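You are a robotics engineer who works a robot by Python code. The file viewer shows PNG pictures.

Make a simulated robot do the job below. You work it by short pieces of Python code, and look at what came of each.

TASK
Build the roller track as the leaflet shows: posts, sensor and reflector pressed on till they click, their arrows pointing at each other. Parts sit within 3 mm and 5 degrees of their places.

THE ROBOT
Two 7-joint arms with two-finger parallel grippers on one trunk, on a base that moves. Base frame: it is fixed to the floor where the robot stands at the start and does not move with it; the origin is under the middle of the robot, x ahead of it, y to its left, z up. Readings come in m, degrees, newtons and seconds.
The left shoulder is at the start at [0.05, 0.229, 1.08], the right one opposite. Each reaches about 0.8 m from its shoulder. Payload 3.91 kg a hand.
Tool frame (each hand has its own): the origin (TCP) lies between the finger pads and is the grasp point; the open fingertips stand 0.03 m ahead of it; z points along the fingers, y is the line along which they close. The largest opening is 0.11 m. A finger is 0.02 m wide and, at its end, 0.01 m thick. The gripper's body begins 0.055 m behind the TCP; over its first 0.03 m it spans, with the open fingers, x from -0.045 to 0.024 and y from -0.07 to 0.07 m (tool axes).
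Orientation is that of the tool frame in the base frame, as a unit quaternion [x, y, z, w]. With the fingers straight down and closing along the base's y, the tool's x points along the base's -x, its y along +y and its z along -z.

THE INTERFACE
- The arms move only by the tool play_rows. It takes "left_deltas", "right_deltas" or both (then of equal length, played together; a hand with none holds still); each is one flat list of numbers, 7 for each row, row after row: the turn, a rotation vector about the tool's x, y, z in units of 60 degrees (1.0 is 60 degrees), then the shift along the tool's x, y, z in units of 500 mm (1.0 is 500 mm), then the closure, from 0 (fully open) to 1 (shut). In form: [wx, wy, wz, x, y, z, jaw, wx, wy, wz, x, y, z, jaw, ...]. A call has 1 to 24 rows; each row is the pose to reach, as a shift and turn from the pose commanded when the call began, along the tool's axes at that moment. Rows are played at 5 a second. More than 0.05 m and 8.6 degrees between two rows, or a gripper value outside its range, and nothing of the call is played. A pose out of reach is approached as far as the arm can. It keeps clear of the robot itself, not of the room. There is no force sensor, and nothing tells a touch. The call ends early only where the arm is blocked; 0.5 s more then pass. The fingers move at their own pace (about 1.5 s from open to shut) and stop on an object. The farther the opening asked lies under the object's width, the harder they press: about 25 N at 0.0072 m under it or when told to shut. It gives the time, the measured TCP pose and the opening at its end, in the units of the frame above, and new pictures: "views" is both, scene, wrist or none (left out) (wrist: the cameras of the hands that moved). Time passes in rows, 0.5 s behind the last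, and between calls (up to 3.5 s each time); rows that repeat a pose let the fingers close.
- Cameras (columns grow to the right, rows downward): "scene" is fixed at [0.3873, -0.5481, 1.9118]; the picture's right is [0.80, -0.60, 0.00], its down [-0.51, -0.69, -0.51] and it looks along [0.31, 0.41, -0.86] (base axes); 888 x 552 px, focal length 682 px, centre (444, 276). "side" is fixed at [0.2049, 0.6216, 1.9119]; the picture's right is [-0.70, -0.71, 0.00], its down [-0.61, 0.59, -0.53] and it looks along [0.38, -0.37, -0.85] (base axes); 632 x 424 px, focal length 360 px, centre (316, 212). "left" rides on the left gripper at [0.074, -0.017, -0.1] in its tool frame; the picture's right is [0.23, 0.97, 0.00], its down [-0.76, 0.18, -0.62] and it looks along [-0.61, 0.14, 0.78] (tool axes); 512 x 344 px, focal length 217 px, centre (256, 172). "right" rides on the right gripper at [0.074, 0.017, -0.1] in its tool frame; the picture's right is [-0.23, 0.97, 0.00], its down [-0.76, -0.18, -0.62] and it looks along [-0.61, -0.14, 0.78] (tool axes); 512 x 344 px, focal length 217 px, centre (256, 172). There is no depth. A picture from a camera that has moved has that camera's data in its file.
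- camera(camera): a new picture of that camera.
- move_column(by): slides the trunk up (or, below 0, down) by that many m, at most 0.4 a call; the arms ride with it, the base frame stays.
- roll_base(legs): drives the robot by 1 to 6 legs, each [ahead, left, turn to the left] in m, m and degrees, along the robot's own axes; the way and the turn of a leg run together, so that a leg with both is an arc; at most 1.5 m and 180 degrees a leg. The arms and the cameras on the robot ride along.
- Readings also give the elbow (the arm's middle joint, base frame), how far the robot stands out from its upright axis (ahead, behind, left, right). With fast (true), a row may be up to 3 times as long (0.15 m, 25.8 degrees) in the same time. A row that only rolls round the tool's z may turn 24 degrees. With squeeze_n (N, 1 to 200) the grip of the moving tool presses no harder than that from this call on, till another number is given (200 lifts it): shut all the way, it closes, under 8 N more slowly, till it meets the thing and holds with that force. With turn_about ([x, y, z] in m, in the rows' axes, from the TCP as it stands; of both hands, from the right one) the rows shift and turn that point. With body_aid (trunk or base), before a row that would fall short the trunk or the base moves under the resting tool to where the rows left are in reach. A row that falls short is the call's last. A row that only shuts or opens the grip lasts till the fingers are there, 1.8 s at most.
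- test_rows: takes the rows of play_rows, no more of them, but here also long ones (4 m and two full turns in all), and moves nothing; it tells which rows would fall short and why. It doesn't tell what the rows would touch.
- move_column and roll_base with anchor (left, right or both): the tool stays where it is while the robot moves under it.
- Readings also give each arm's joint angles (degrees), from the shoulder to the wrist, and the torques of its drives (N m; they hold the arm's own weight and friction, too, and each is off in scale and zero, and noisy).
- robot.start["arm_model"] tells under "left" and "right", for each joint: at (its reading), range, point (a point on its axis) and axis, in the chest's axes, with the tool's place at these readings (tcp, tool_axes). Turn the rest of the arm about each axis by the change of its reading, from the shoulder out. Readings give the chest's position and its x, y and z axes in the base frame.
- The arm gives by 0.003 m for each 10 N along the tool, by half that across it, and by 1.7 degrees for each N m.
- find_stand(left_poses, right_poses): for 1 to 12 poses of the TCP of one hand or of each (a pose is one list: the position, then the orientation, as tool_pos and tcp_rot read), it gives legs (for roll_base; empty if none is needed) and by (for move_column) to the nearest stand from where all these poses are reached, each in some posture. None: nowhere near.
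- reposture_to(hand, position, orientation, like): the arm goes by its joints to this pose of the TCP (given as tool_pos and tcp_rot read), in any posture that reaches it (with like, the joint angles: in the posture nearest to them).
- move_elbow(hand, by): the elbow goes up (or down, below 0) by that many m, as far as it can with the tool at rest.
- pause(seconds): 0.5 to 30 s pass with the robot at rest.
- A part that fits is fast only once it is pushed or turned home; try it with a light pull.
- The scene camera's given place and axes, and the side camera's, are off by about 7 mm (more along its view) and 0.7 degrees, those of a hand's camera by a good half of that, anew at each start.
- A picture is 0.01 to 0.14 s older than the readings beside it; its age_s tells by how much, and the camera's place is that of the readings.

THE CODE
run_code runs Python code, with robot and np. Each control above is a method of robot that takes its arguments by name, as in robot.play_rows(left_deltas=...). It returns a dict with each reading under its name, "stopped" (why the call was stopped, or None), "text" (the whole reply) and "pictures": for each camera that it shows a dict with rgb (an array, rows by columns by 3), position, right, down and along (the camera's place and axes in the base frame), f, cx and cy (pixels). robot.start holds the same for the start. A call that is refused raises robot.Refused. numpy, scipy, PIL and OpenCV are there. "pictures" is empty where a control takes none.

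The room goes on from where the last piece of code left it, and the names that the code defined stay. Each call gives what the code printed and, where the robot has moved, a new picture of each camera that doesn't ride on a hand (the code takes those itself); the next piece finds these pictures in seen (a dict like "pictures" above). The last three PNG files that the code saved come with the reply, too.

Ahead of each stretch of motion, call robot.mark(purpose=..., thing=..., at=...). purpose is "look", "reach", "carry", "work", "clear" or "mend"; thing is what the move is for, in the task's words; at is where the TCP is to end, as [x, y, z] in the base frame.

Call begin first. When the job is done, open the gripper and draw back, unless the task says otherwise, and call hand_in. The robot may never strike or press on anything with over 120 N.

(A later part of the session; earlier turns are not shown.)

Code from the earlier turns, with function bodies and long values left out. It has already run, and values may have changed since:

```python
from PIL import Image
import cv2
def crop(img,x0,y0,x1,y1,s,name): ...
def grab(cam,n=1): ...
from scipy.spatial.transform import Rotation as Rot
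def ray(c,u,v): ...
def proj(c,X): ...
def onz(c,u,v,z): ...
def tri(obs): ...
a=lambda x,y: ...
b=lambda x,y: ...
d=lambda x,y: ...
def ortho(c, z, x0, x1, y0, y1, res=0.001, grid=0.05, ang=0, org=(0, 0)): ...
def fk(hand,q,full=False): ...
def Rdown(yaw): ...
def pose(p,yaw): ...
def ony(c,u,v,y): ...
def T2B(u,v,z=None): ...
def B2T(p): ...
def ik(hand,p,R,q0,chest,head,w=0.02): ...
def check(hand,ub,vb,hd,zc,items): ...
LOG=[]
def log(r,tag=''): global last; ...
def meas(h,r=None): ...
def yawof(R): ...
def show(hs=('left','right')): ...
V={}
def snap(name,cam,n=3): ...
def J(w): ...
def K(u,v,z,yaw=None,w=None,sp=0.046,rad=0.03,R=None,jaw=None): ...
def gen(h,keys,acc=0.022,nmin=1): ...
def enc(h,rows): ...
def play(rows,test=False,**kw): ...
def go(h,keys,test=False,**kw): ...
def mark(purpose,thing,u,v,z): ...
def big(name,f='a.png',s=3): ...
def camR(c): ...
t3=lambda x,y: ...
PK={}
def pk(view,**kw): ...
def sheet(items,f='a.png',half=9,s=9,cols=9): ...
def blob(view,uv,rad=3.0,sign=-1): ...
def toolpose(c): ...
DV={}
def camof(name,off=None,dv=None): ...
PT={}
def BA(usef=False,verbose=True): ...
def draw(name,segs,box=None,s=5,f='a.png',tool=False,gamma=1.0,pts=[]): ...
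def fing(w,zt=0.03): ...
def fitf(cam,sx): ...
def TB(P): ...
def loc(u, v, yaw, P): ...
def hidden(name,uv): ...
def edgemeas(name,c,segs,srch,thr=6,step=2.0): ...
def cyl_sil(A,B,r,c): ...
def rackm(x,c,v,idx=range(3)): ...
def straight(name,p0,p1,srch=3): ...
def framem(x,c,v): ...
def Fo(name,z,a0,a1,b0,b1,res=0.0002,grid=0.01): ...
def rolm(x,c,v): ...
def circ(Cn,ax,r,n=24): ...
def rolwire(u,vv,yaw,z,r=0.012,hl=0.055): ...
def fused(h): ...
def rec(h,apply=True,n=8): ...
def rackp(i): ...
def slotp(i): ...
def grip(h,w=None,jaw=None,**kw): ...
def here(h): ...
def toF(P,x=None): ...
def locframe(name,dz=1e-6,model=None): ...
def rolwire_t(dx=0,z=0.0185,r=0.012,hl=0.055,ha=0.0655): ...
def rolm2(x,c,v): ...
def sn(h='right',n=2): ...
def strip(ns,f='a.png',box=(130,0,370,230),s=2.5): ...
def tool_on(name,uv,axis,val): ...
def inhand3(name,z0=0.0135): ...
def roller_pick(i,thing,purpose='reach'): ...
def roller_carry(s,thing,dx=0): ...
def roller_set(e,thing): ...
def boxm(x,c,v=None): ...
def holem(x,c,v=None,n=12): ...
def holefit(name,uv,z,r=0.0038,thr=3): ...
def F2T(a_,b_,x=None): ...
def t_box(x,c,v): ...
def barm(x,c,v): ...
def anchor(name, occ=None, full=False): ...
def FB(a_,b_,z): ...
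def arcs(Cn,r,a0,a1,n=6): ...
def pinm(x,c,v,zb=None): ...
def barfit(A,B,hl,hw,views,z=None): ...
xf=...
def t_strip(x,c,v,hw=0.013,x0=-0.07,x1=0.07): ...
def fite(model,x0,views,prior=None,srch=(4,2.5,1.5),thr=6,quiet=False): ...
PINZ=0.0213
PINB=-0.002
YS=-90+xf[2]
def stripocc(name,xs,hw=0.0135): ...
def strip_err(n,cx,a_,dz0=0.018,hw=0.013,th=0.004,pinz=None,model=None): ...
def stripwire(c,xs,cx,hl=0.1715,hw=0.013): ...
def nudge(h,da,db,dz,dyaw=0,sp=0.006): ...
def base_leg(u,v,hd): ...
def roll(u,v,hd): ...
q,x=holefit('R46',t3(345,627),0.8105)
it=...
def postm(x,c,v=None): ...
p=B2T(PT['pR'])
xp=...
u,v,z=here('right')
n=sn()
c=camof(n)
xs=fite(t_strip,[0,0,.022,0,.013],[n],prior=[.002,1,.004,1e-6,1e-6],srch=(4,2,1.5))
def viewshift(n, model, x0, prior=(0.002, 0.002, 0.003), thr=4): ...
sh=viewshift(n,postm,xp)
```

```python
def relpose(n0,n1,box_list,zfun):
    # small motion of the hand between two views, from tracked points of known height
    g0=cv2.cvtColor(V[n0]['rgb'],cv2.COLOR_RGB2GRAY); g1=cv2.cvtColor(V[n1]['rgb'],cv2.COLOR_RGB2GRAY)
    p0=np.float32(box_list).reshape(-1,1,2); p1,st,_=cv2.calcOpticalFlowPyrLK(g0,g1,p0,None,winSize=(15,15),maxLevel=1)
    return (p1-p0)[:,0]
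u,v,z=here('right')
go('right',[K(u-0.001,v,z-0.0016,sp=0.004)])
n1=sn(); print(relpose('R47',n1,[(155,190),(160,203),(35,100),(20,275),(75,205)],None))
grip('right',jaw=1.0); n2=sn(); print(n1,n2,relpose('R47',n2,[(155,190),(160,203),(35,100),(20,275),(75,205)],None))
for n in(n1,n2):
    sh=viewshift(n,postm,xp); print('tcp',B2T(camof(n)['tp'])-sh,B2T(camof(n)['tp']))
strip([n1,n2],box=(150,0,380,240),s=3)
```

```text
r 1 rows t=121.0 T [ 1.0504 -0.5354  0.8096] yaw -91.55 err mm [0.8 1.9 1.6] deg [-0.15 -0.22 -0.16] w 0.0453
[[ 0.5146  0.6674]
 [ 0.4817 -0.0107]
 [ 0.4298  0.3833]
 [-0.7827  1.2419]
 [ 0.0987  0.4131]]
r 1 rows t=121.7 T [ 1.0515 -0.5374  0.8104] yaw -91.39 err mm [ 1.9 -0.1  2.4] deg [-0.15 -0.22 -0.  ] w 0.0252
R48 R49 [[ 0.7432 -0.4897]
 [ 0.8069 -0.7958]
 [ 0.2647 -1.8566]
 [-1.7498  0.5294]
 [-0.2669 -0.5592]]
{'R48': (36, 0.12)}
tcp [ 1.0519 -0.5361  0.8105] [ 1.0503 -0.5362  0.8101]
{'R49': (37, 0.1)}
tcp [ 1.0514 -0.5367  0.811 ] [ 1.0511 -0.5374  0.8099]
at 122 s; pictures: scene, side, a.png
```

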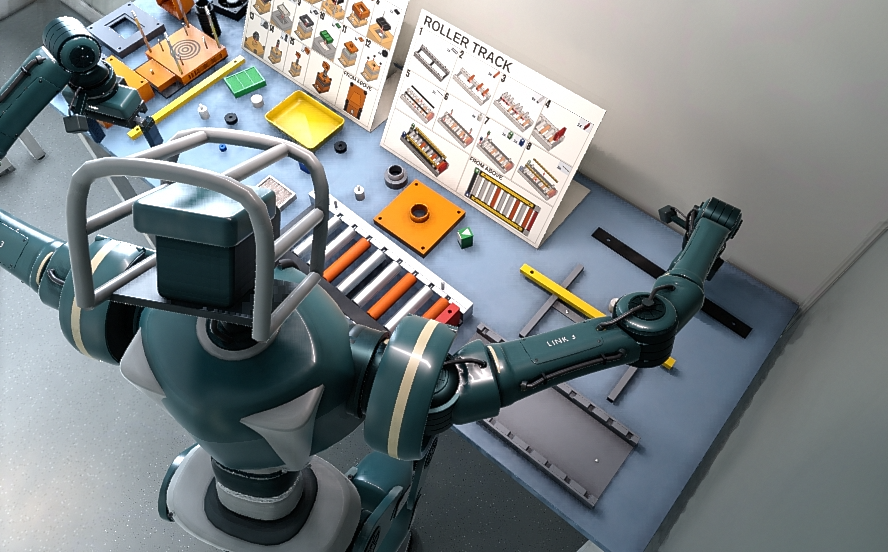

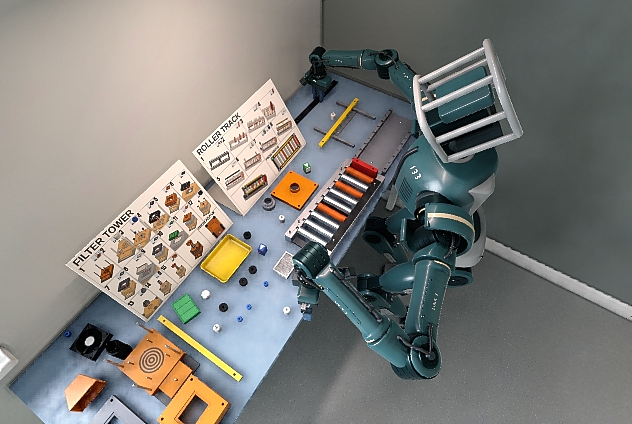

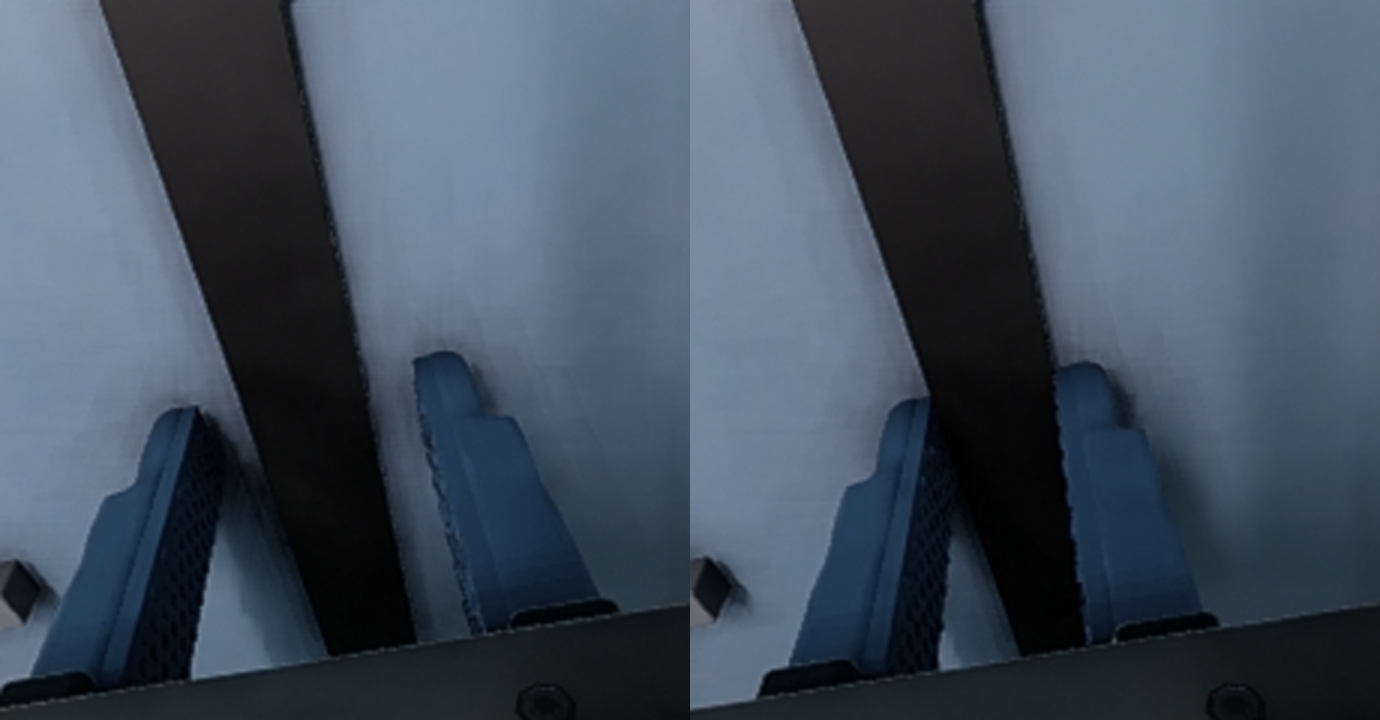

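```python
def vline(obs):
    A=[];B=[]
    for c,uv in obs:
        o,d_=ray(c,*uv); nrm=np.array([-d_[1],d_[0]]); nrm/=np.linalg.norm(nrm); A.append(nrm);B.append(nrm@o[:2])
    return B2T(np.r_[np.linalg.lstsq(np.array(A),np.array(B),rcond=None)[0],0])
print('room corner',vline([(camof('S0'),(805,311)),(camof('S0'),(888,229)),(camof('D0'),(322,32.5))]))
for p in[(230,575),(480,710),(620,775)]: print('skirting foot',B2T(onz(camof('D0'),340+p[0]/4,60+p[1]/4,0)))
def elbows(h,rows):
    ax=np.array(last['chest axes'])[0]; hd=np.degrees(np.arctan2(ax[1],ax[0])); q=np.array(last[h+'_joint angles']); o=[]
    for p,R,j in rows[::2]+[rows[-1]]:
        q,e,el=ik(h,p,R,q,np.array(last['chest position']),hd); o.append(np.r_[B2T(p),B2T(el),e,q[3],q[5],q[6]])
    print(np.array(o).round(3))
u0,v0,_=here('right'); CX=0.0204; u,v=F2T(0.072,PINB-CX)
keys=[K(u0,v0,0.835,sp=0.012,rad=0.005),K(u0,v0,0.89,sp=0.03,rad=0.03),K(0.95,-0.46,0.92,sp=0.04,rad=0.05),K(0.85,-0.31,0.92,sp=0.04,rad=0.08),K(u,v,0.915,YS,sp=0.04,rad=0.02),K(u,v,0.880,sp=0.015)]
rows=gen('right',keys); elbows('right',rows); play({'right':rows},test=True)
```

```text
room corner [ 1.166  -0.7476  0.    ]
skirting foot [ 0.5974 -0.7635  0.    ]
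skirting foot [ 0.1766 -0.7483  0.    ]
skirting foot [-0.0334 -0.757   0.    ]
[[  1.05   -0.537   0.82    0.755  -0.561   1.062   0.     44.976  79.6   -80.291]
 [  1.05   -0.537   0.856   0.752  -0.567   1.073   0.     46.939  84.653 -79.308]
 [  1.017  -0.512   0.9     0.729  -0.597   1.09    0.     64.882  90.01  -68.403]
 [  0.958  -0.463   0.916   0.704  -0.623   1.092   0.     87.051  92.497 -52.715]
 [  0.91   -0.401   0.92    0.706  -0.621   1.095   0.    101.366  92.627 -37.824]
 [  0.868  -0.335   0.92    0.725  -0.6     1.102   0.    110.85   91.153 -23.111]
 [  0.828  -0.267   0.919   0.755  -0.559   1.114   0.    115.799  88.425  -9.041]
 [  0.792  -0.198   0.917   0.783  -0.498   1.13    0.    116.035  84.989   3.187]
 [  0.756  -0.128   0.916   0.797  -0.423   1.145   0.    112.223  81.823  12.688]
 [  0.738  -0.094   0.893   0.8    -0.384   1.137   0.    109.194  79.173  16.691]
 [  0.738  -0.094   0.88    0.801  -0.383   1.128   0.    109.141  78.403  17.011]]
20 rows every row is in reach
at 122 s; pictures: scene, side
```

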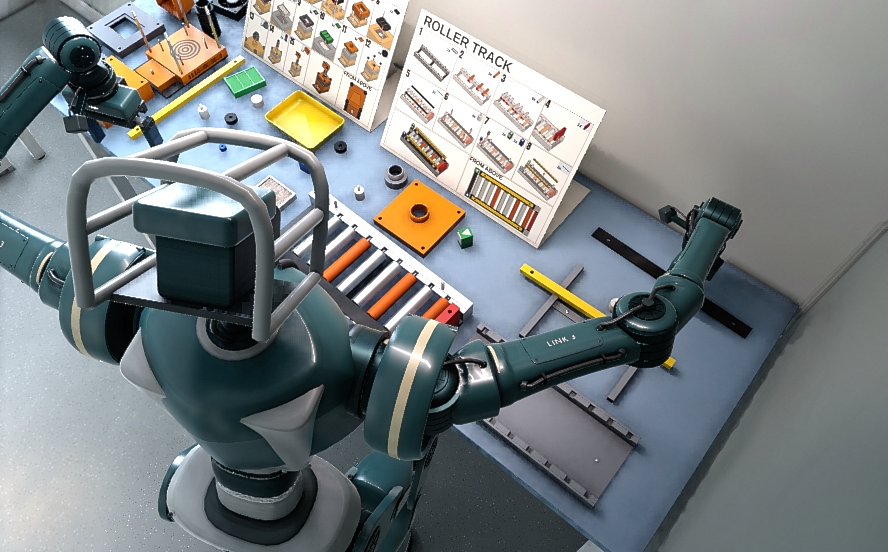

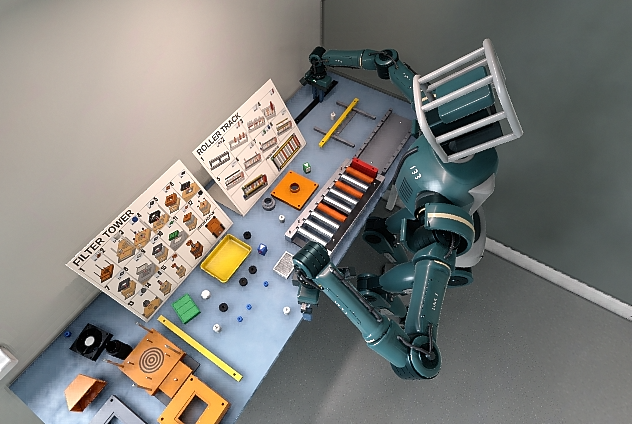

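```python
snap('S6','scene')
mark('carry','second black strip',u,v,0.858)
go('right',[K(u0,v0,0.838,sp=0.012)])
n=sn(); snap('S7','scene'); c=camof(n); print(n)
xs=fite(t_strip,[0,0,.0225,0,.013],[n],prior=[.002,1,.001,1e-6,1e-6],srch=(4,2,1.5)); print(xs)
xs[2]=0.0225
Image.fromarray(np.vstack([np.hstack([draw('S6',stripwire(camof('R49'),xs,CX),bx,12,None,gamma=.7) for bx in[(585,220,635,260),(710,305,760,345)]]),np.hstack([draw('S7',stripwire(c,xs,CX),bx,12,None,gamma=.7) for bx in[(590,215,640,255),(715,300,765,340)]])])).save('a.png')
```

```text
r 3 rows t=122.9 T [ 1.0507 -0.5381  0.8377] yaw -91.07 err mm [ 1.1 -0.9 -0.3] deg [-0.15 -0.22  0.32] w 0.0252
R50
{'R50': (89, 0.06)}
[ 0.0005 -0.2042  0.0206  0.      0.013 ]
at 123 s; pictures: scene, side, a.png
```

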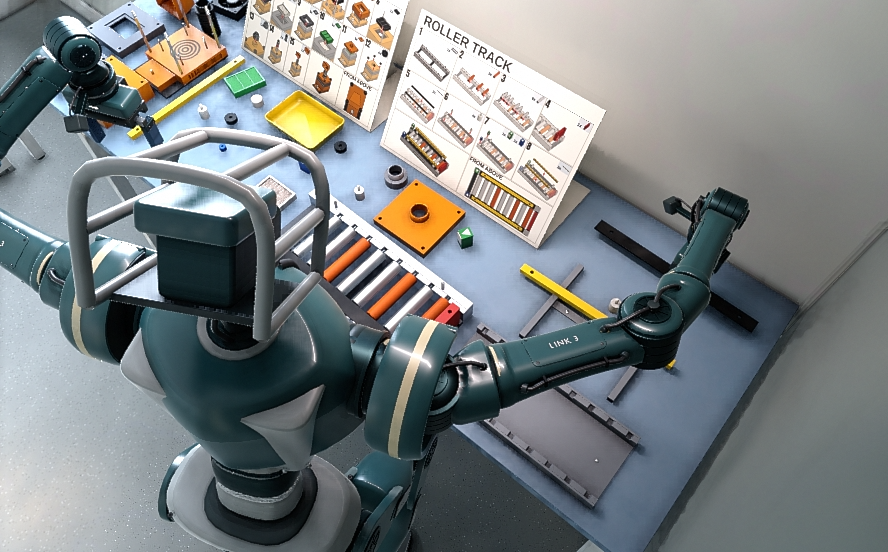

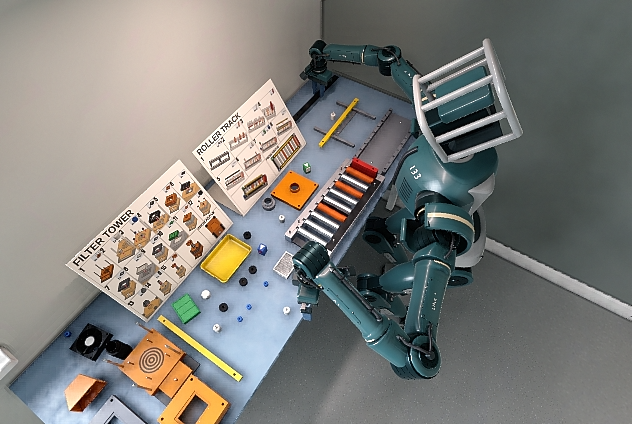

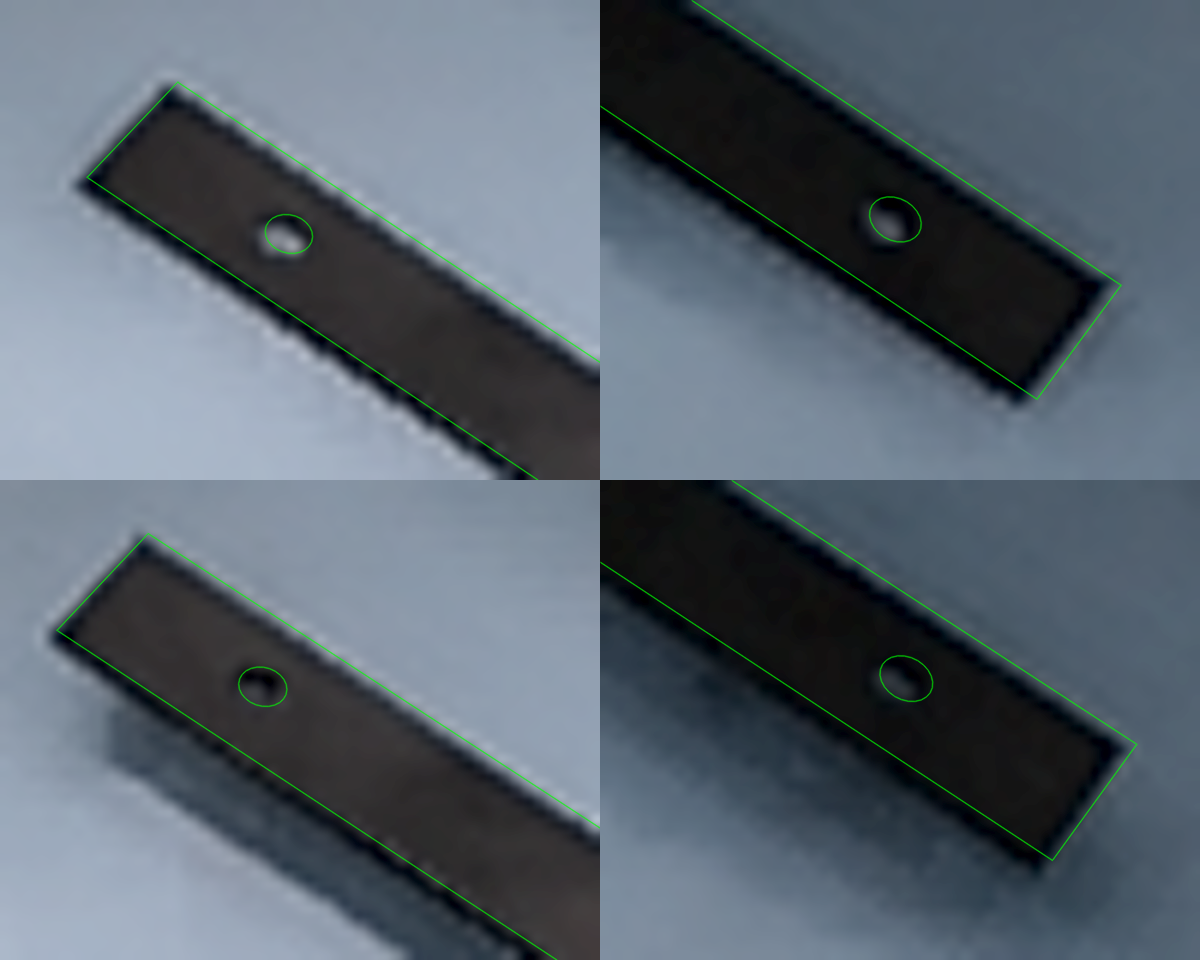

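```python
def t_strip1(x,c,v):
    return t_strip(x,c,v)[:2]
for n,z0 in[('R40',.0172),('R41',.0172),('R50',.0225)]:
    oc=V[n].pop('occ',[]); print(n,fite(t_strip1,[0,0,z0,0,.013],[n],prior=[.002,1,1e-6,1e-6,1e-6],srch=(3,2,1.5),quiet=True)); V[n]['occ']=oc
go('right',keys[1:]); rec('right'); n=sn(); print(n)
assert last['right_width']>0.024
def framem_far(x,c,v):
    u,vv,yaw,z,hl,hi,ho,s0,pitch,sw,se=x; o=[]
    sg=framem(x,c,v); mid=np.array([toF(p,x) for p in sg.mean(1)]); o=list(sg[mid[:,0]>0])
    o+=list(loc(u,vv,yaw,np.array([[[-0.059,-0.165,z+.004],[-0.059,0.165,z+.004]]])))[:0]
    return np.array(o)
big(n)
```

```text
R40 [0.0003 0.0904 0.0172 0.     0.013 ]
R41 [0.0003 0.1936 0.0172 0.     0.013 ]
R50 [ 0.     -0.2057  0.0225  0.      0.013 ]
r 18 rows t=127.0 T [ 0.7406 -0.0954  0.8793] yaw -90.82 err mm [ 2.3 -0.9 -0.7] deg [-0.07  0.09 -0.01] w 0.0252
 fused err mm [ 1.8 -1.6 -0.2] deg [-0.02  0.05 -0.01] corr [ 0.6 -0.5 -0.1] [-0.01  0.01 -0.02]
R51
at 127 s; pictures: scene, side, a.png
```

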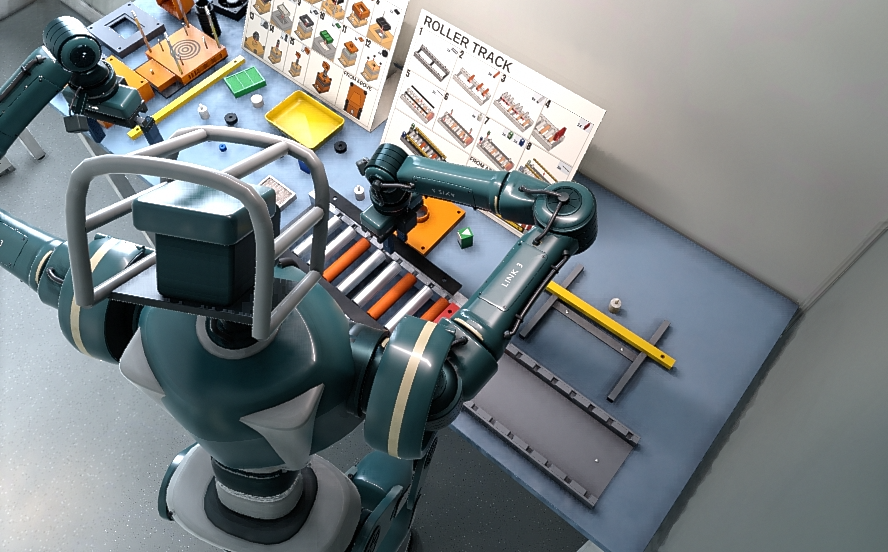

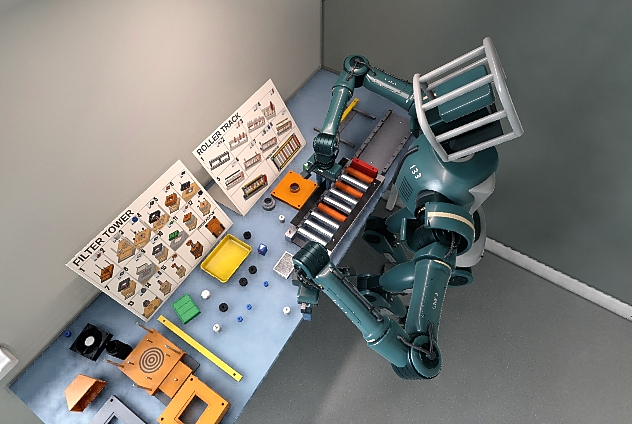

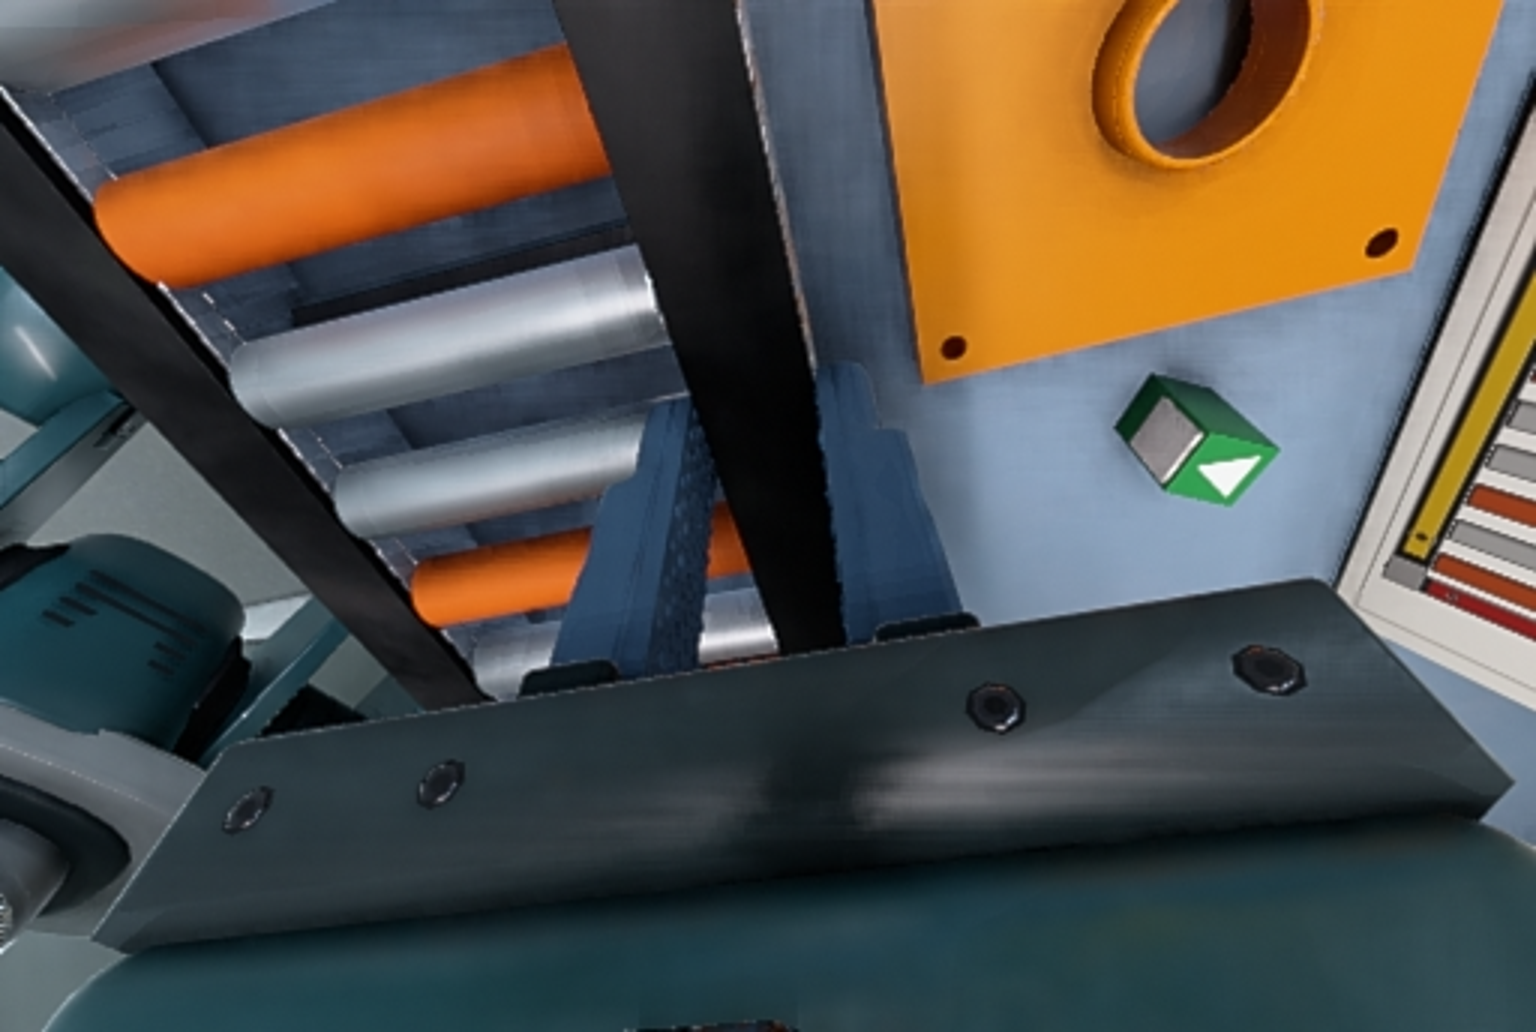

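```python
xf=fite(framem,xf,['R0','R1','R2','R3','R32','S0'],prior=[.005,.005,1,.003,.002,.002,.002,.003,.0003,.001,.002],srch=(2,1.25,1.0)); print(xf)
for n in['R44','R45']:
    V[n]['occ']=[]; DV[n]=np.zeros(6); xl=fite(framem_far,xf,[n],prior=[.003,.003,.3,.001]+[1e-6]*7,srch=(3,1.5,1.25)); c=camof(n); print(n,(xl-xf)[:4])
    for k in['o4','o3']:
        uv=proj(c,PT[k])
        if not hidden(n,uv[None])[0]:
            q,x=holefit(n,uv,PT[k][2]); print('  ',k,toF(TB(x[:3]),xl),toF(PT[k]))
def platem(x,c,v):
    o=[]
    for k in['o4','o3']: o+=list(holem([*B2T(PT[k]),0.0035],c,v,12))
    o+=[[FB(xf[6],-0.01,xf[3]),FB(xf[6],0.05,xf[3])]]*1
    return np.array(o)
def viewfit(n,model,prior=(.003,.003,.001,.12),thr=4,srch=(4,2,1.5)):
    DV[n]=np.zeros(6); c=camof(n); t0=c['tp'].copy()
    def m(x,c_,v):
        sg=np.array(model(None,c_,v)); return Rot.from_euler('z',x[3],degrees=True).apply(sg.reshape(-1,3)-t0).reshape(sg.shape)+t0+TB(x[:3])
    x=fite(m,[0,0,0,0],[n],prior=prior,srch=srch,thr=thr); DV[n]=np.r_[-TB(x[:3]),0,0,-np.radians(x[3])]; print(n,'view error',(x[:3]*1000).round(1),round(x[3],2)); return x
V['R51']['occ']=[]
viewfit('R51',platem); c=camof('R51'); print(toF(c['tp']),yawof(Rot.from_matrix(c['tR']))+90-xf[2])
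xs=fite(t_strip1,[0,0,.0225,0,.013],['R51'],prior=[.002,1,1e-6,1e-6,1e-6],srch=(3,2,1.5)); print(xs)
def holes_err(n,xs,cx,a_,th=0.004,pinz=PINZ):
    c=camof(n); E={}
    for s in(1,-1):
        xx=cx+s*0.14; X=c['tp']+c['tR']@[xx,xs[0]+xx*np.radians(xs[1]),xs[2]+th]
        sg=np.sign(toF(X)[1]); E[sg]=toF(X)-[a_,PINB+sg*0.14,xf[3]+pinz]; print('left' if sg>0 else 'right','hole-pin mm',(E[sg]*1000).round(1))
    e=(E[1]+E[-1])/2; dyaw=-np.degrees((E[1][0]-E[-1][0])/0.28); print('mean',(e*1000).round(1),'yaw err',round(dyaw,2)); return e,dyaw
e,dyaw=holes_err('R51',xs,CX,0.072)
snap('S8','scene')
draw('R51',list(platem(None,c,None))+list(t_strip1(xs,c,None))+[sg for i in range(3,8) for sg in cyl_sil(FB(-.05,xf[7]+(5-i)*.04,xf[3]-.0047),FB(.05,xf[7]+(5-i)*.04,xf[3]-.0047),.012,c)],(100,0,480,230),4,'a.png')
Image.fromarray(np.hstack([draw('S8',stripwire(c,xs,CX)+list(framem(xf,None,None)),bx,12,None,gamma=.7) for bx in[(310,180,370,235),(420,260,480,315)]])).save('b.png')
```

```text
{'R0': (230, 0.11), 'R1': (74, 0.23), 'R2': (201, 0.27), 'R3': (128, 0.13), 'R32': (169, 0.12), 'S0': (317, 0.16)}
[ 0.667  -0.0708 -0.8905  0.8276  0.2041  0.0579  0.0861 -0.0023  0.04    0.0051  0.068 ]
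{'R44': (76, 0.12)}
R44 [-0.0007  0.0013 -0.0155 -0.0003]
   o4 [ 0.1257 -0.0436  0.8019] [ 0.1261 -0.0429  0.8019]
{'R45': (111, 0.15)}
R45 [-0.0006  0.0004 -0.0292  0.0004]
   o4 [ 0.1263 -0.0429  0.8019] [ 0.1261 -0.0429  0.8019]
   o3 [ 0.2382 -0.0388  0.8022] [ 0.2376 -0.039   0.8022]
{'R51': (86, 0.14)}
R51 view error [-0.7  0.1  1. ] 0.15
[ 0.0743 -0.0242  0.8788] -0.08311646961014307
{'R51': (60, 0.08)}
[ 0.     -0.2589  0.0225  0.      0.013 ]
left hole-pin mm [ 1.8 -1.8  3.4]
right hole-pin mm [ 2.6 -1.8  3.5]
mean [ 2.2 -1.8  3.4] yaw err 0.18
at 127 s; pictures: a.png, b.png
```

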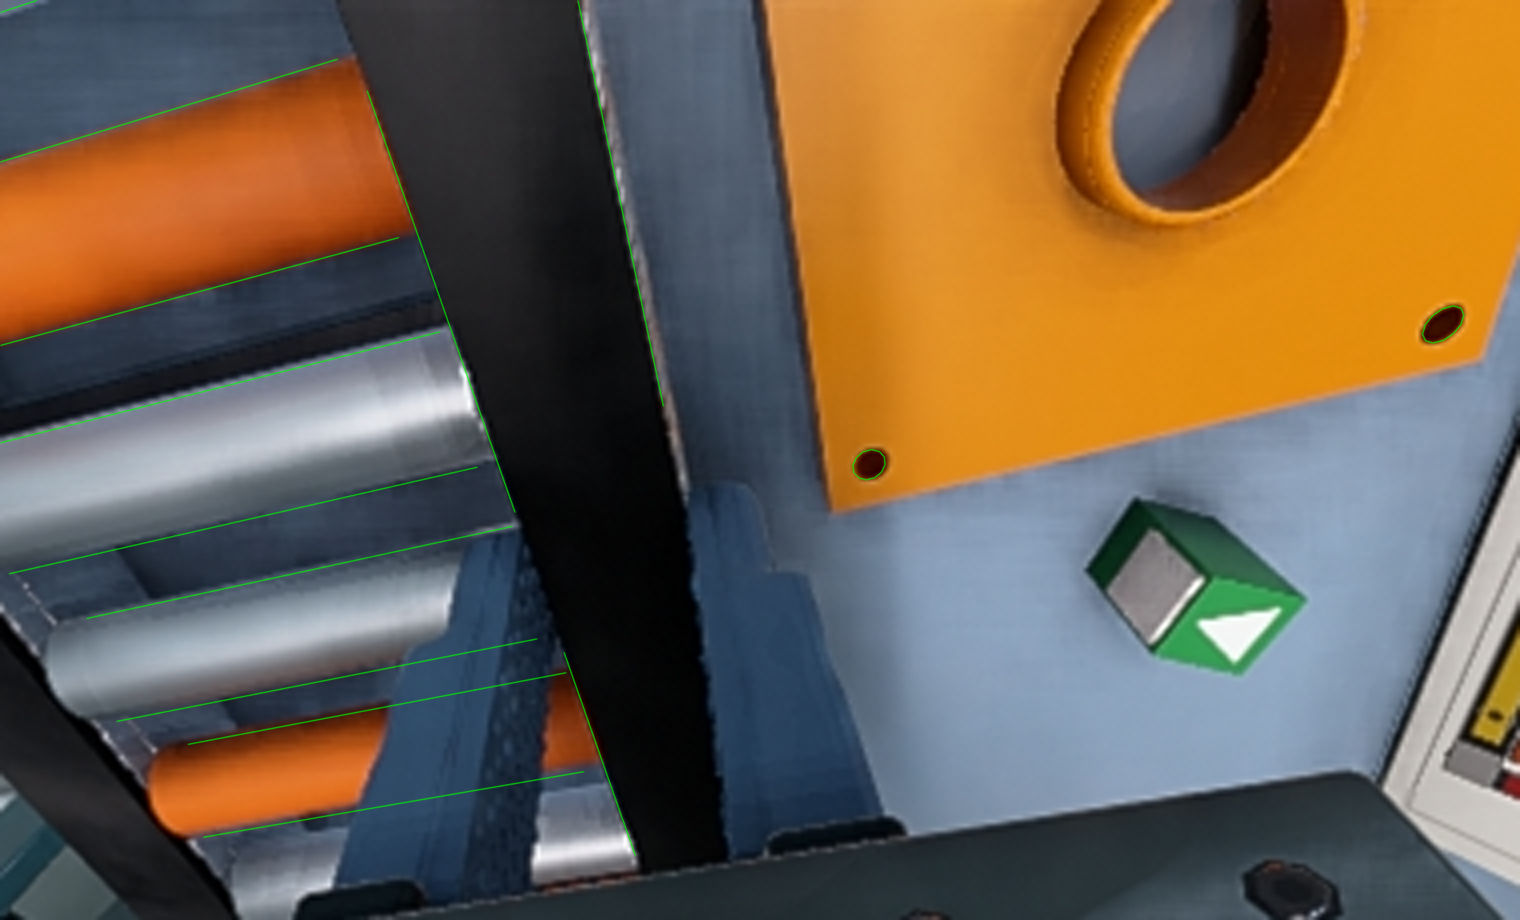

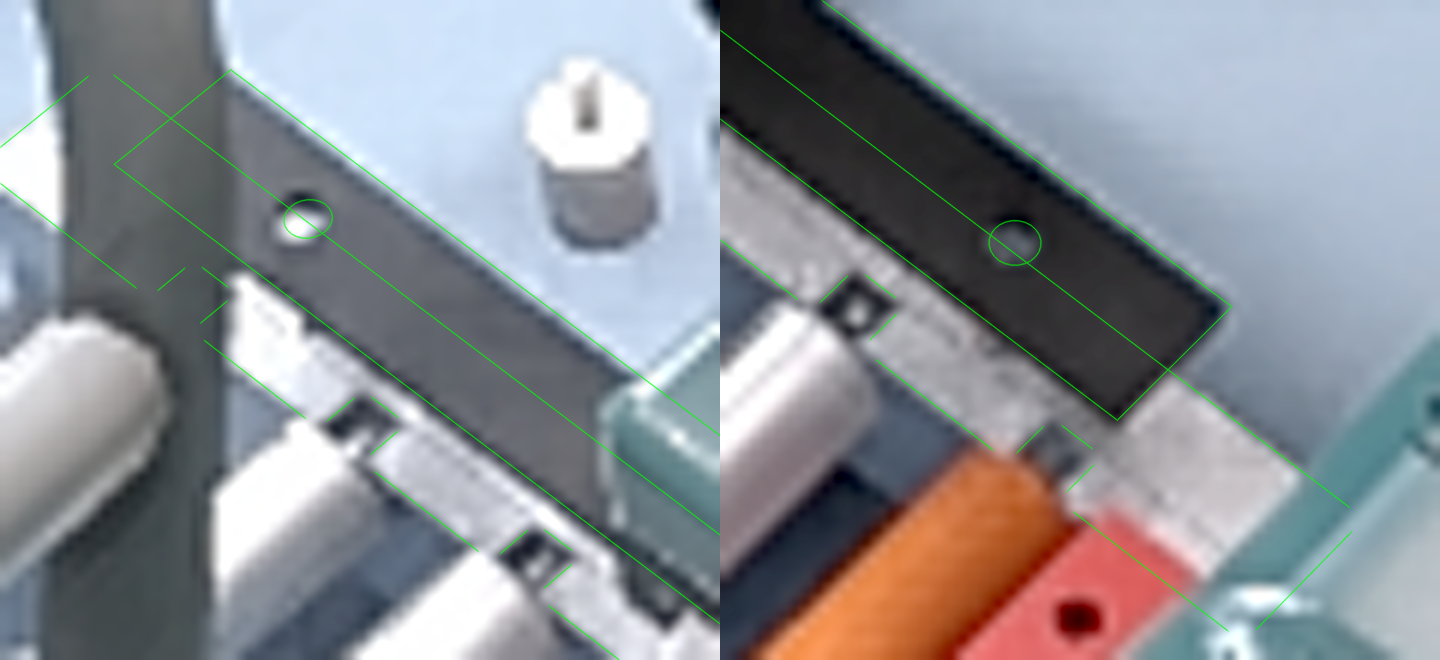

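```python
def platem(x,c,v):
    o=[]
    for k in['o4','o3']: o+=list(holem([*B2T(PT[k]),0.0036],c,v,12))
    return np.array(o)
viewfit('R51',platem,prior=(.002,.002,.0007,.1)); e,dyaw=holes_err('R51',xs,CX,0.072)
def scene_strip(n,ztop,a_,occ,hl=0.1715,hw=0.013,th=0.004,side=None):
    V[n]['occ']=occ
    def m(x,c,v):
        z=ztop; sg=[[[hw,-hl+.003,z],[hw,hl-.003,z]],[[-hw,-hl+.003,z-th],[-hw,hl-.003,z-th]],[[-hw+.002,hl,z],[hw-.002,hl,z]],[[-hw+.002,-hl,z-th],[hw-.002,-hl,z-th]]]
        u,v_=F2T(x[0],x[1]); return loc(u,v_,xf[2]+x[2],np.array(sg))
    x=fite(m,[a_,PINB,0],[n],prior=[.004,.004,1],srch=(3,1.5,1.25)); print('scene: strip off',((x[:2]-[a_,PINB])*1000).round(1),'yaw',round(x[2],2)); return x
occ=[[(355,150),(450,150),(445,215),(415,240),(420,268),(385,255),(358,222)],[(305,150),(331,150),(331,300),(305,300)]]
x=scene_strip('S8',camof('R51')['tp'][2]-0.0225,0.072,occ)
print((fite(framem,xf,['S0'],prior=[.003,.003,.3,1e-6]+[1e-6]*7,srch=(1.5,1.25))-xf)[:3])
```

```text
{'R51': (48, 0.05)}
R51 view error [ 0.1 -0.2 -0.1] 0.07
left hole-pin mm [ 0.7 -1.5  4.4]
right hole-pin mm [ 2.  -1.5  4.5]
mean [ 1.3 -1.5  4.5] yaw err 0.26
{'S8': (46, 0.18)}
scene: strip off [ 1.6 -1.6] yaw 0.28
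{'S0': (317, 0.16)}
[ 0.0001 -0.0002  0.0009]
at 127 s; pictures: none, as the robot has not moved
```

```python
def chk_far():
    n=sn(); viewfit(n,platem,prior=(.002,.002,.0007,.1))
    xs=fite(t_strip1,[0,0,.0225,0,.013],[n],prior=[.002,1,1e-6,1e-6,1e-6],srch=(3,2,1.5),quiet=True); e,dyaw=holes_err(n,xs,CX,0.072)
    snap('S9','scene'); x=scene_strip('S9',camof(n)['tp'][2]-0.0225,0.072,occ); return n,e,dyaw,x
go('right',[nudge('right',-0.0013,0.0014,-0.0022,-0.25)])
n,e,dyaw,x=chk_far()
```

```text
r 1 rows t=127.5 T [ 0.7376 -0.0938  0.8786] yaw -90.82 err mm [-0.1 -0.3  0.9] deg [-0.06  0.08  0.26] w 0.0252
{'R52': (48, 0.07)}
R52 view error [0.1 0.6 0.6] 0.07
left hole-pin mm [-1.7 -0.2  1.9]
right hole-pin mm [-0.5 -0.1  2.2]
mean [-1.1 -0.2  2.1] yaw err 0.25
{'S9': (49, 0.09)}
scene: strip off [-0.9 -0.5] yaw 0.36
at 128 s; pictures: scene, side
```

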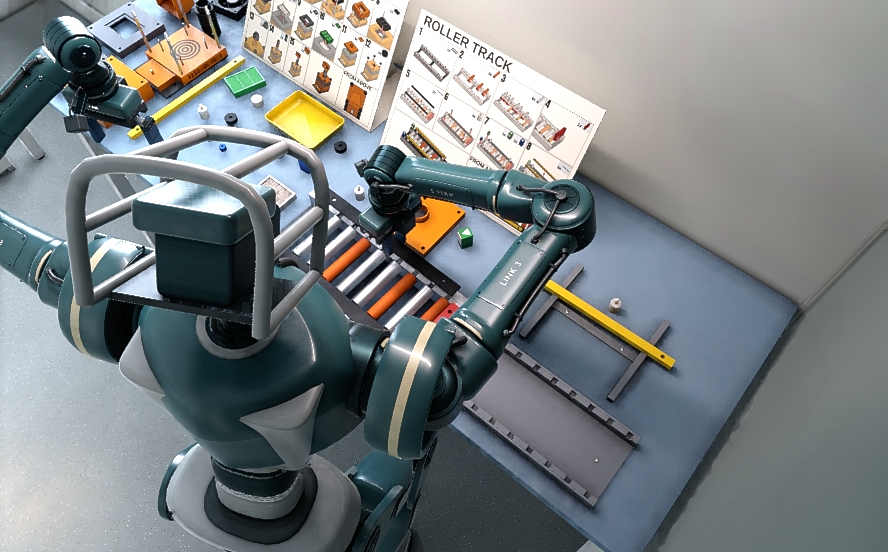

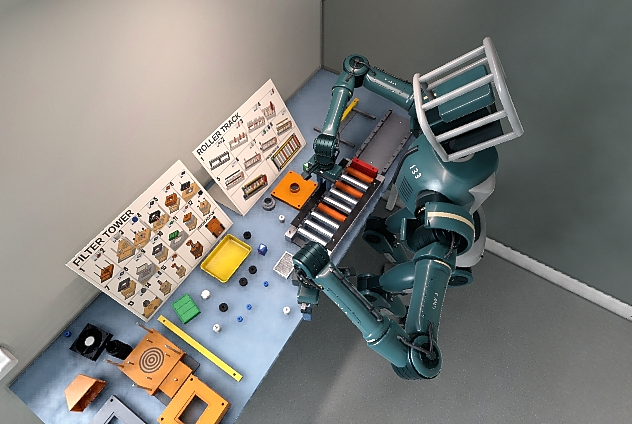

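```python
k1=nudge('right',0.0007,0.0003,-0.0008,-0.15,0.003); k2=nudge('right',0.0007,0.0003,-0.008,-0.15,0.004)
go('right',[k1,k2])
n,e,dyaw,x=chk_far()
Image.fromarray(np.hstack([draw('S9',[],bx,12,None,gamma=.7) for bx in[(310,180,370,235),(420,260,480,315)]])).save('b.png')
```

```text
r 3 rows t=128.5 T [ 0.7377 -0.0923  0.8701] yaw -91.14 err mm [-0.7  0.9  0.4] deg [-0.08 -0.08  0.09] w 0.0252
{'R53': (48, 0.09)}
R53 view error [0.4 0.8 0.2] 0.08
left hole-pin mm [-0.8  0.8 -5.6]
right hole-pin mm [-0.9  0.8 -5.4]
mean [-0.9  0.8 -5.5] yaw err -0.02
{'S9': (48, 0.12)}
scene: strip off [-0.4  0.8] yaw -0.03
at 128 s; pictures: scene, side, b.png
```

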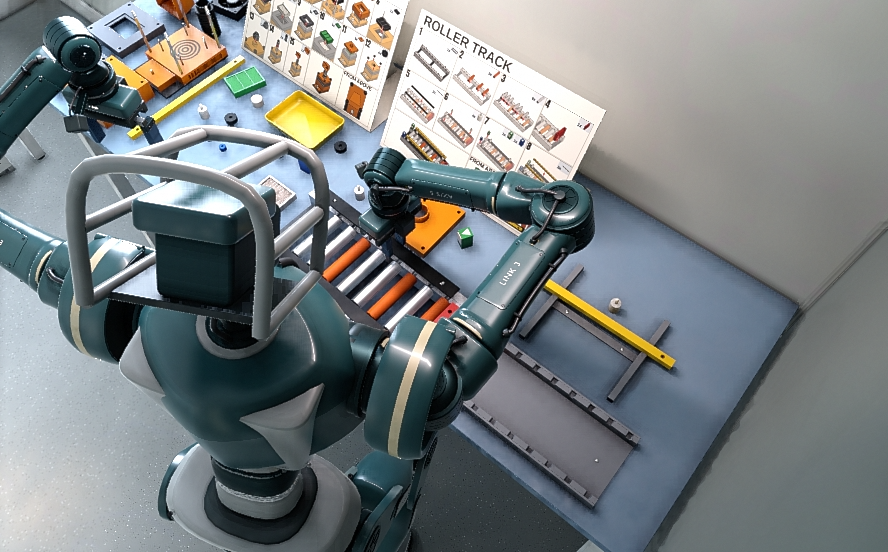

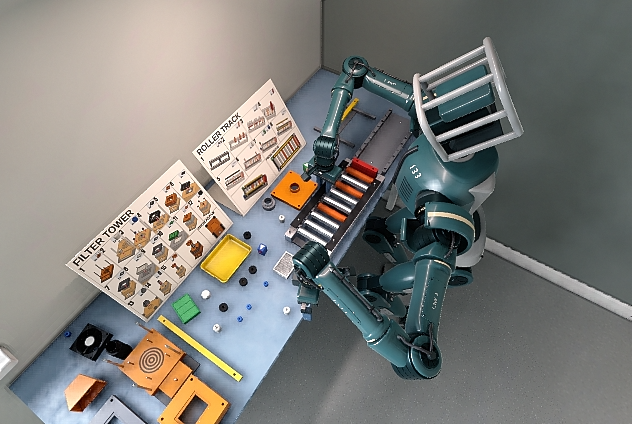

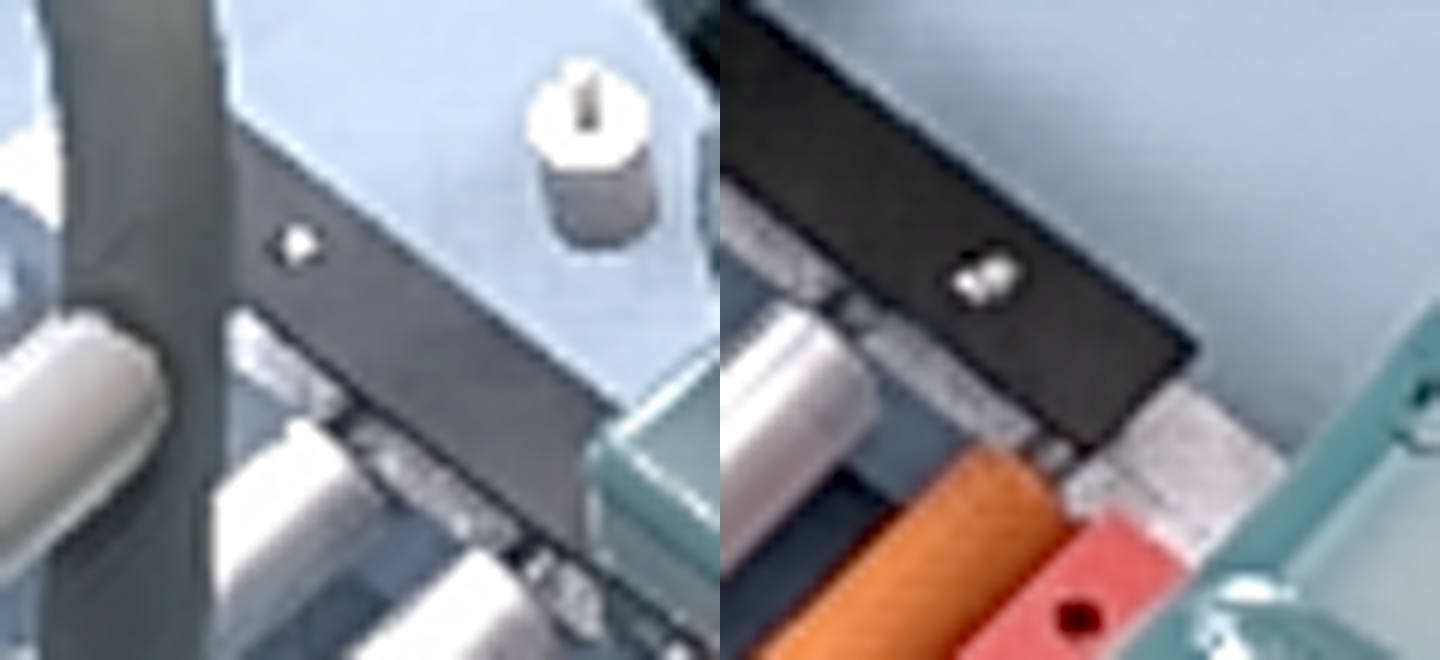

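```python
go('right',[nudge('right',0.0005,-0.0005,-0.0135,0,0.007)])
u0,v0,z0=here('right'); mark('clear','second black strip',u0,v0,0.9)
grip('right',w=0.034); nrel=sn()
ZP=0.8175
mark('reach','post',xp[0],xp[1],ZP)
rows=gen('right',[K(u0,v0,0.905,sp=0.03,rad=0.03),K(0.86,-0.33,0.905,rad=0.08),K(xp[0],xp[1],0.89,-90,rad=0.02),K(xp[0],xp[1],0.858,sp=0.02)])
play({'right':rows}); rec('right'); n=sn(); print(nrel,n); show(['right'])
sh=viewshift(n,postm,xp); c=camof(n); print(sh,B2T(c['tp'])-sh-[xp[0],xp[1],ZP])
draw(n,postm(xp,c),s=3,gamma=.8); snap('S10','scene')
Image.fromarray(Fo('S10',xf[3]+.004,-.1,.1,-.22,.22,0.0003,0.02)).save('b.png')
```

```text
r 2 rows t=129.3 T [ 0.7402 -0.0936  0.857 ] yaw -91.14 err mm [1.3 0.2 0.8] deg [ 0.01 -0.01  0.09] w 0.0252
r 1 rows t=129.8 T [ 0.7399 -0.0937  0.8569] yaw -91.23 err mm [1.  0.  0.7] deg [ 0.01 -0.01 -0.  ] w 0.0342
r 13 rows t=132.9 T [ 0.9312 -0.4684  0.8577] yaw -89.84 err mm [ 1.   1.1 -0.3] deg [0.25 0.05 0.16] w 0.0342
 fused err mm [ 0.4  0.7 -0.6] deg [0.19 0.11 0.13] corr [ 0.2  0.2 -0.3] [0.04 0.02 0.03]
R54 R55
right T [ 0.9312 -0.4684  0.8577] yaw -89.84 tilt [-0.05  0.25] w 0.0342 q [100.5, 77.7, -109.3, 94.1, -88.2, 80.8, -52.0] elb [ 0.68 -0.63  1.09]
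t 132.9 stopped None
{'R55': (59, 0.18)}
[ 0.0003 -0.0003  0.0009] [0.0001 0.001  0.039 ]
at 133 s; pictures: scene, side, a.png, b.png
```

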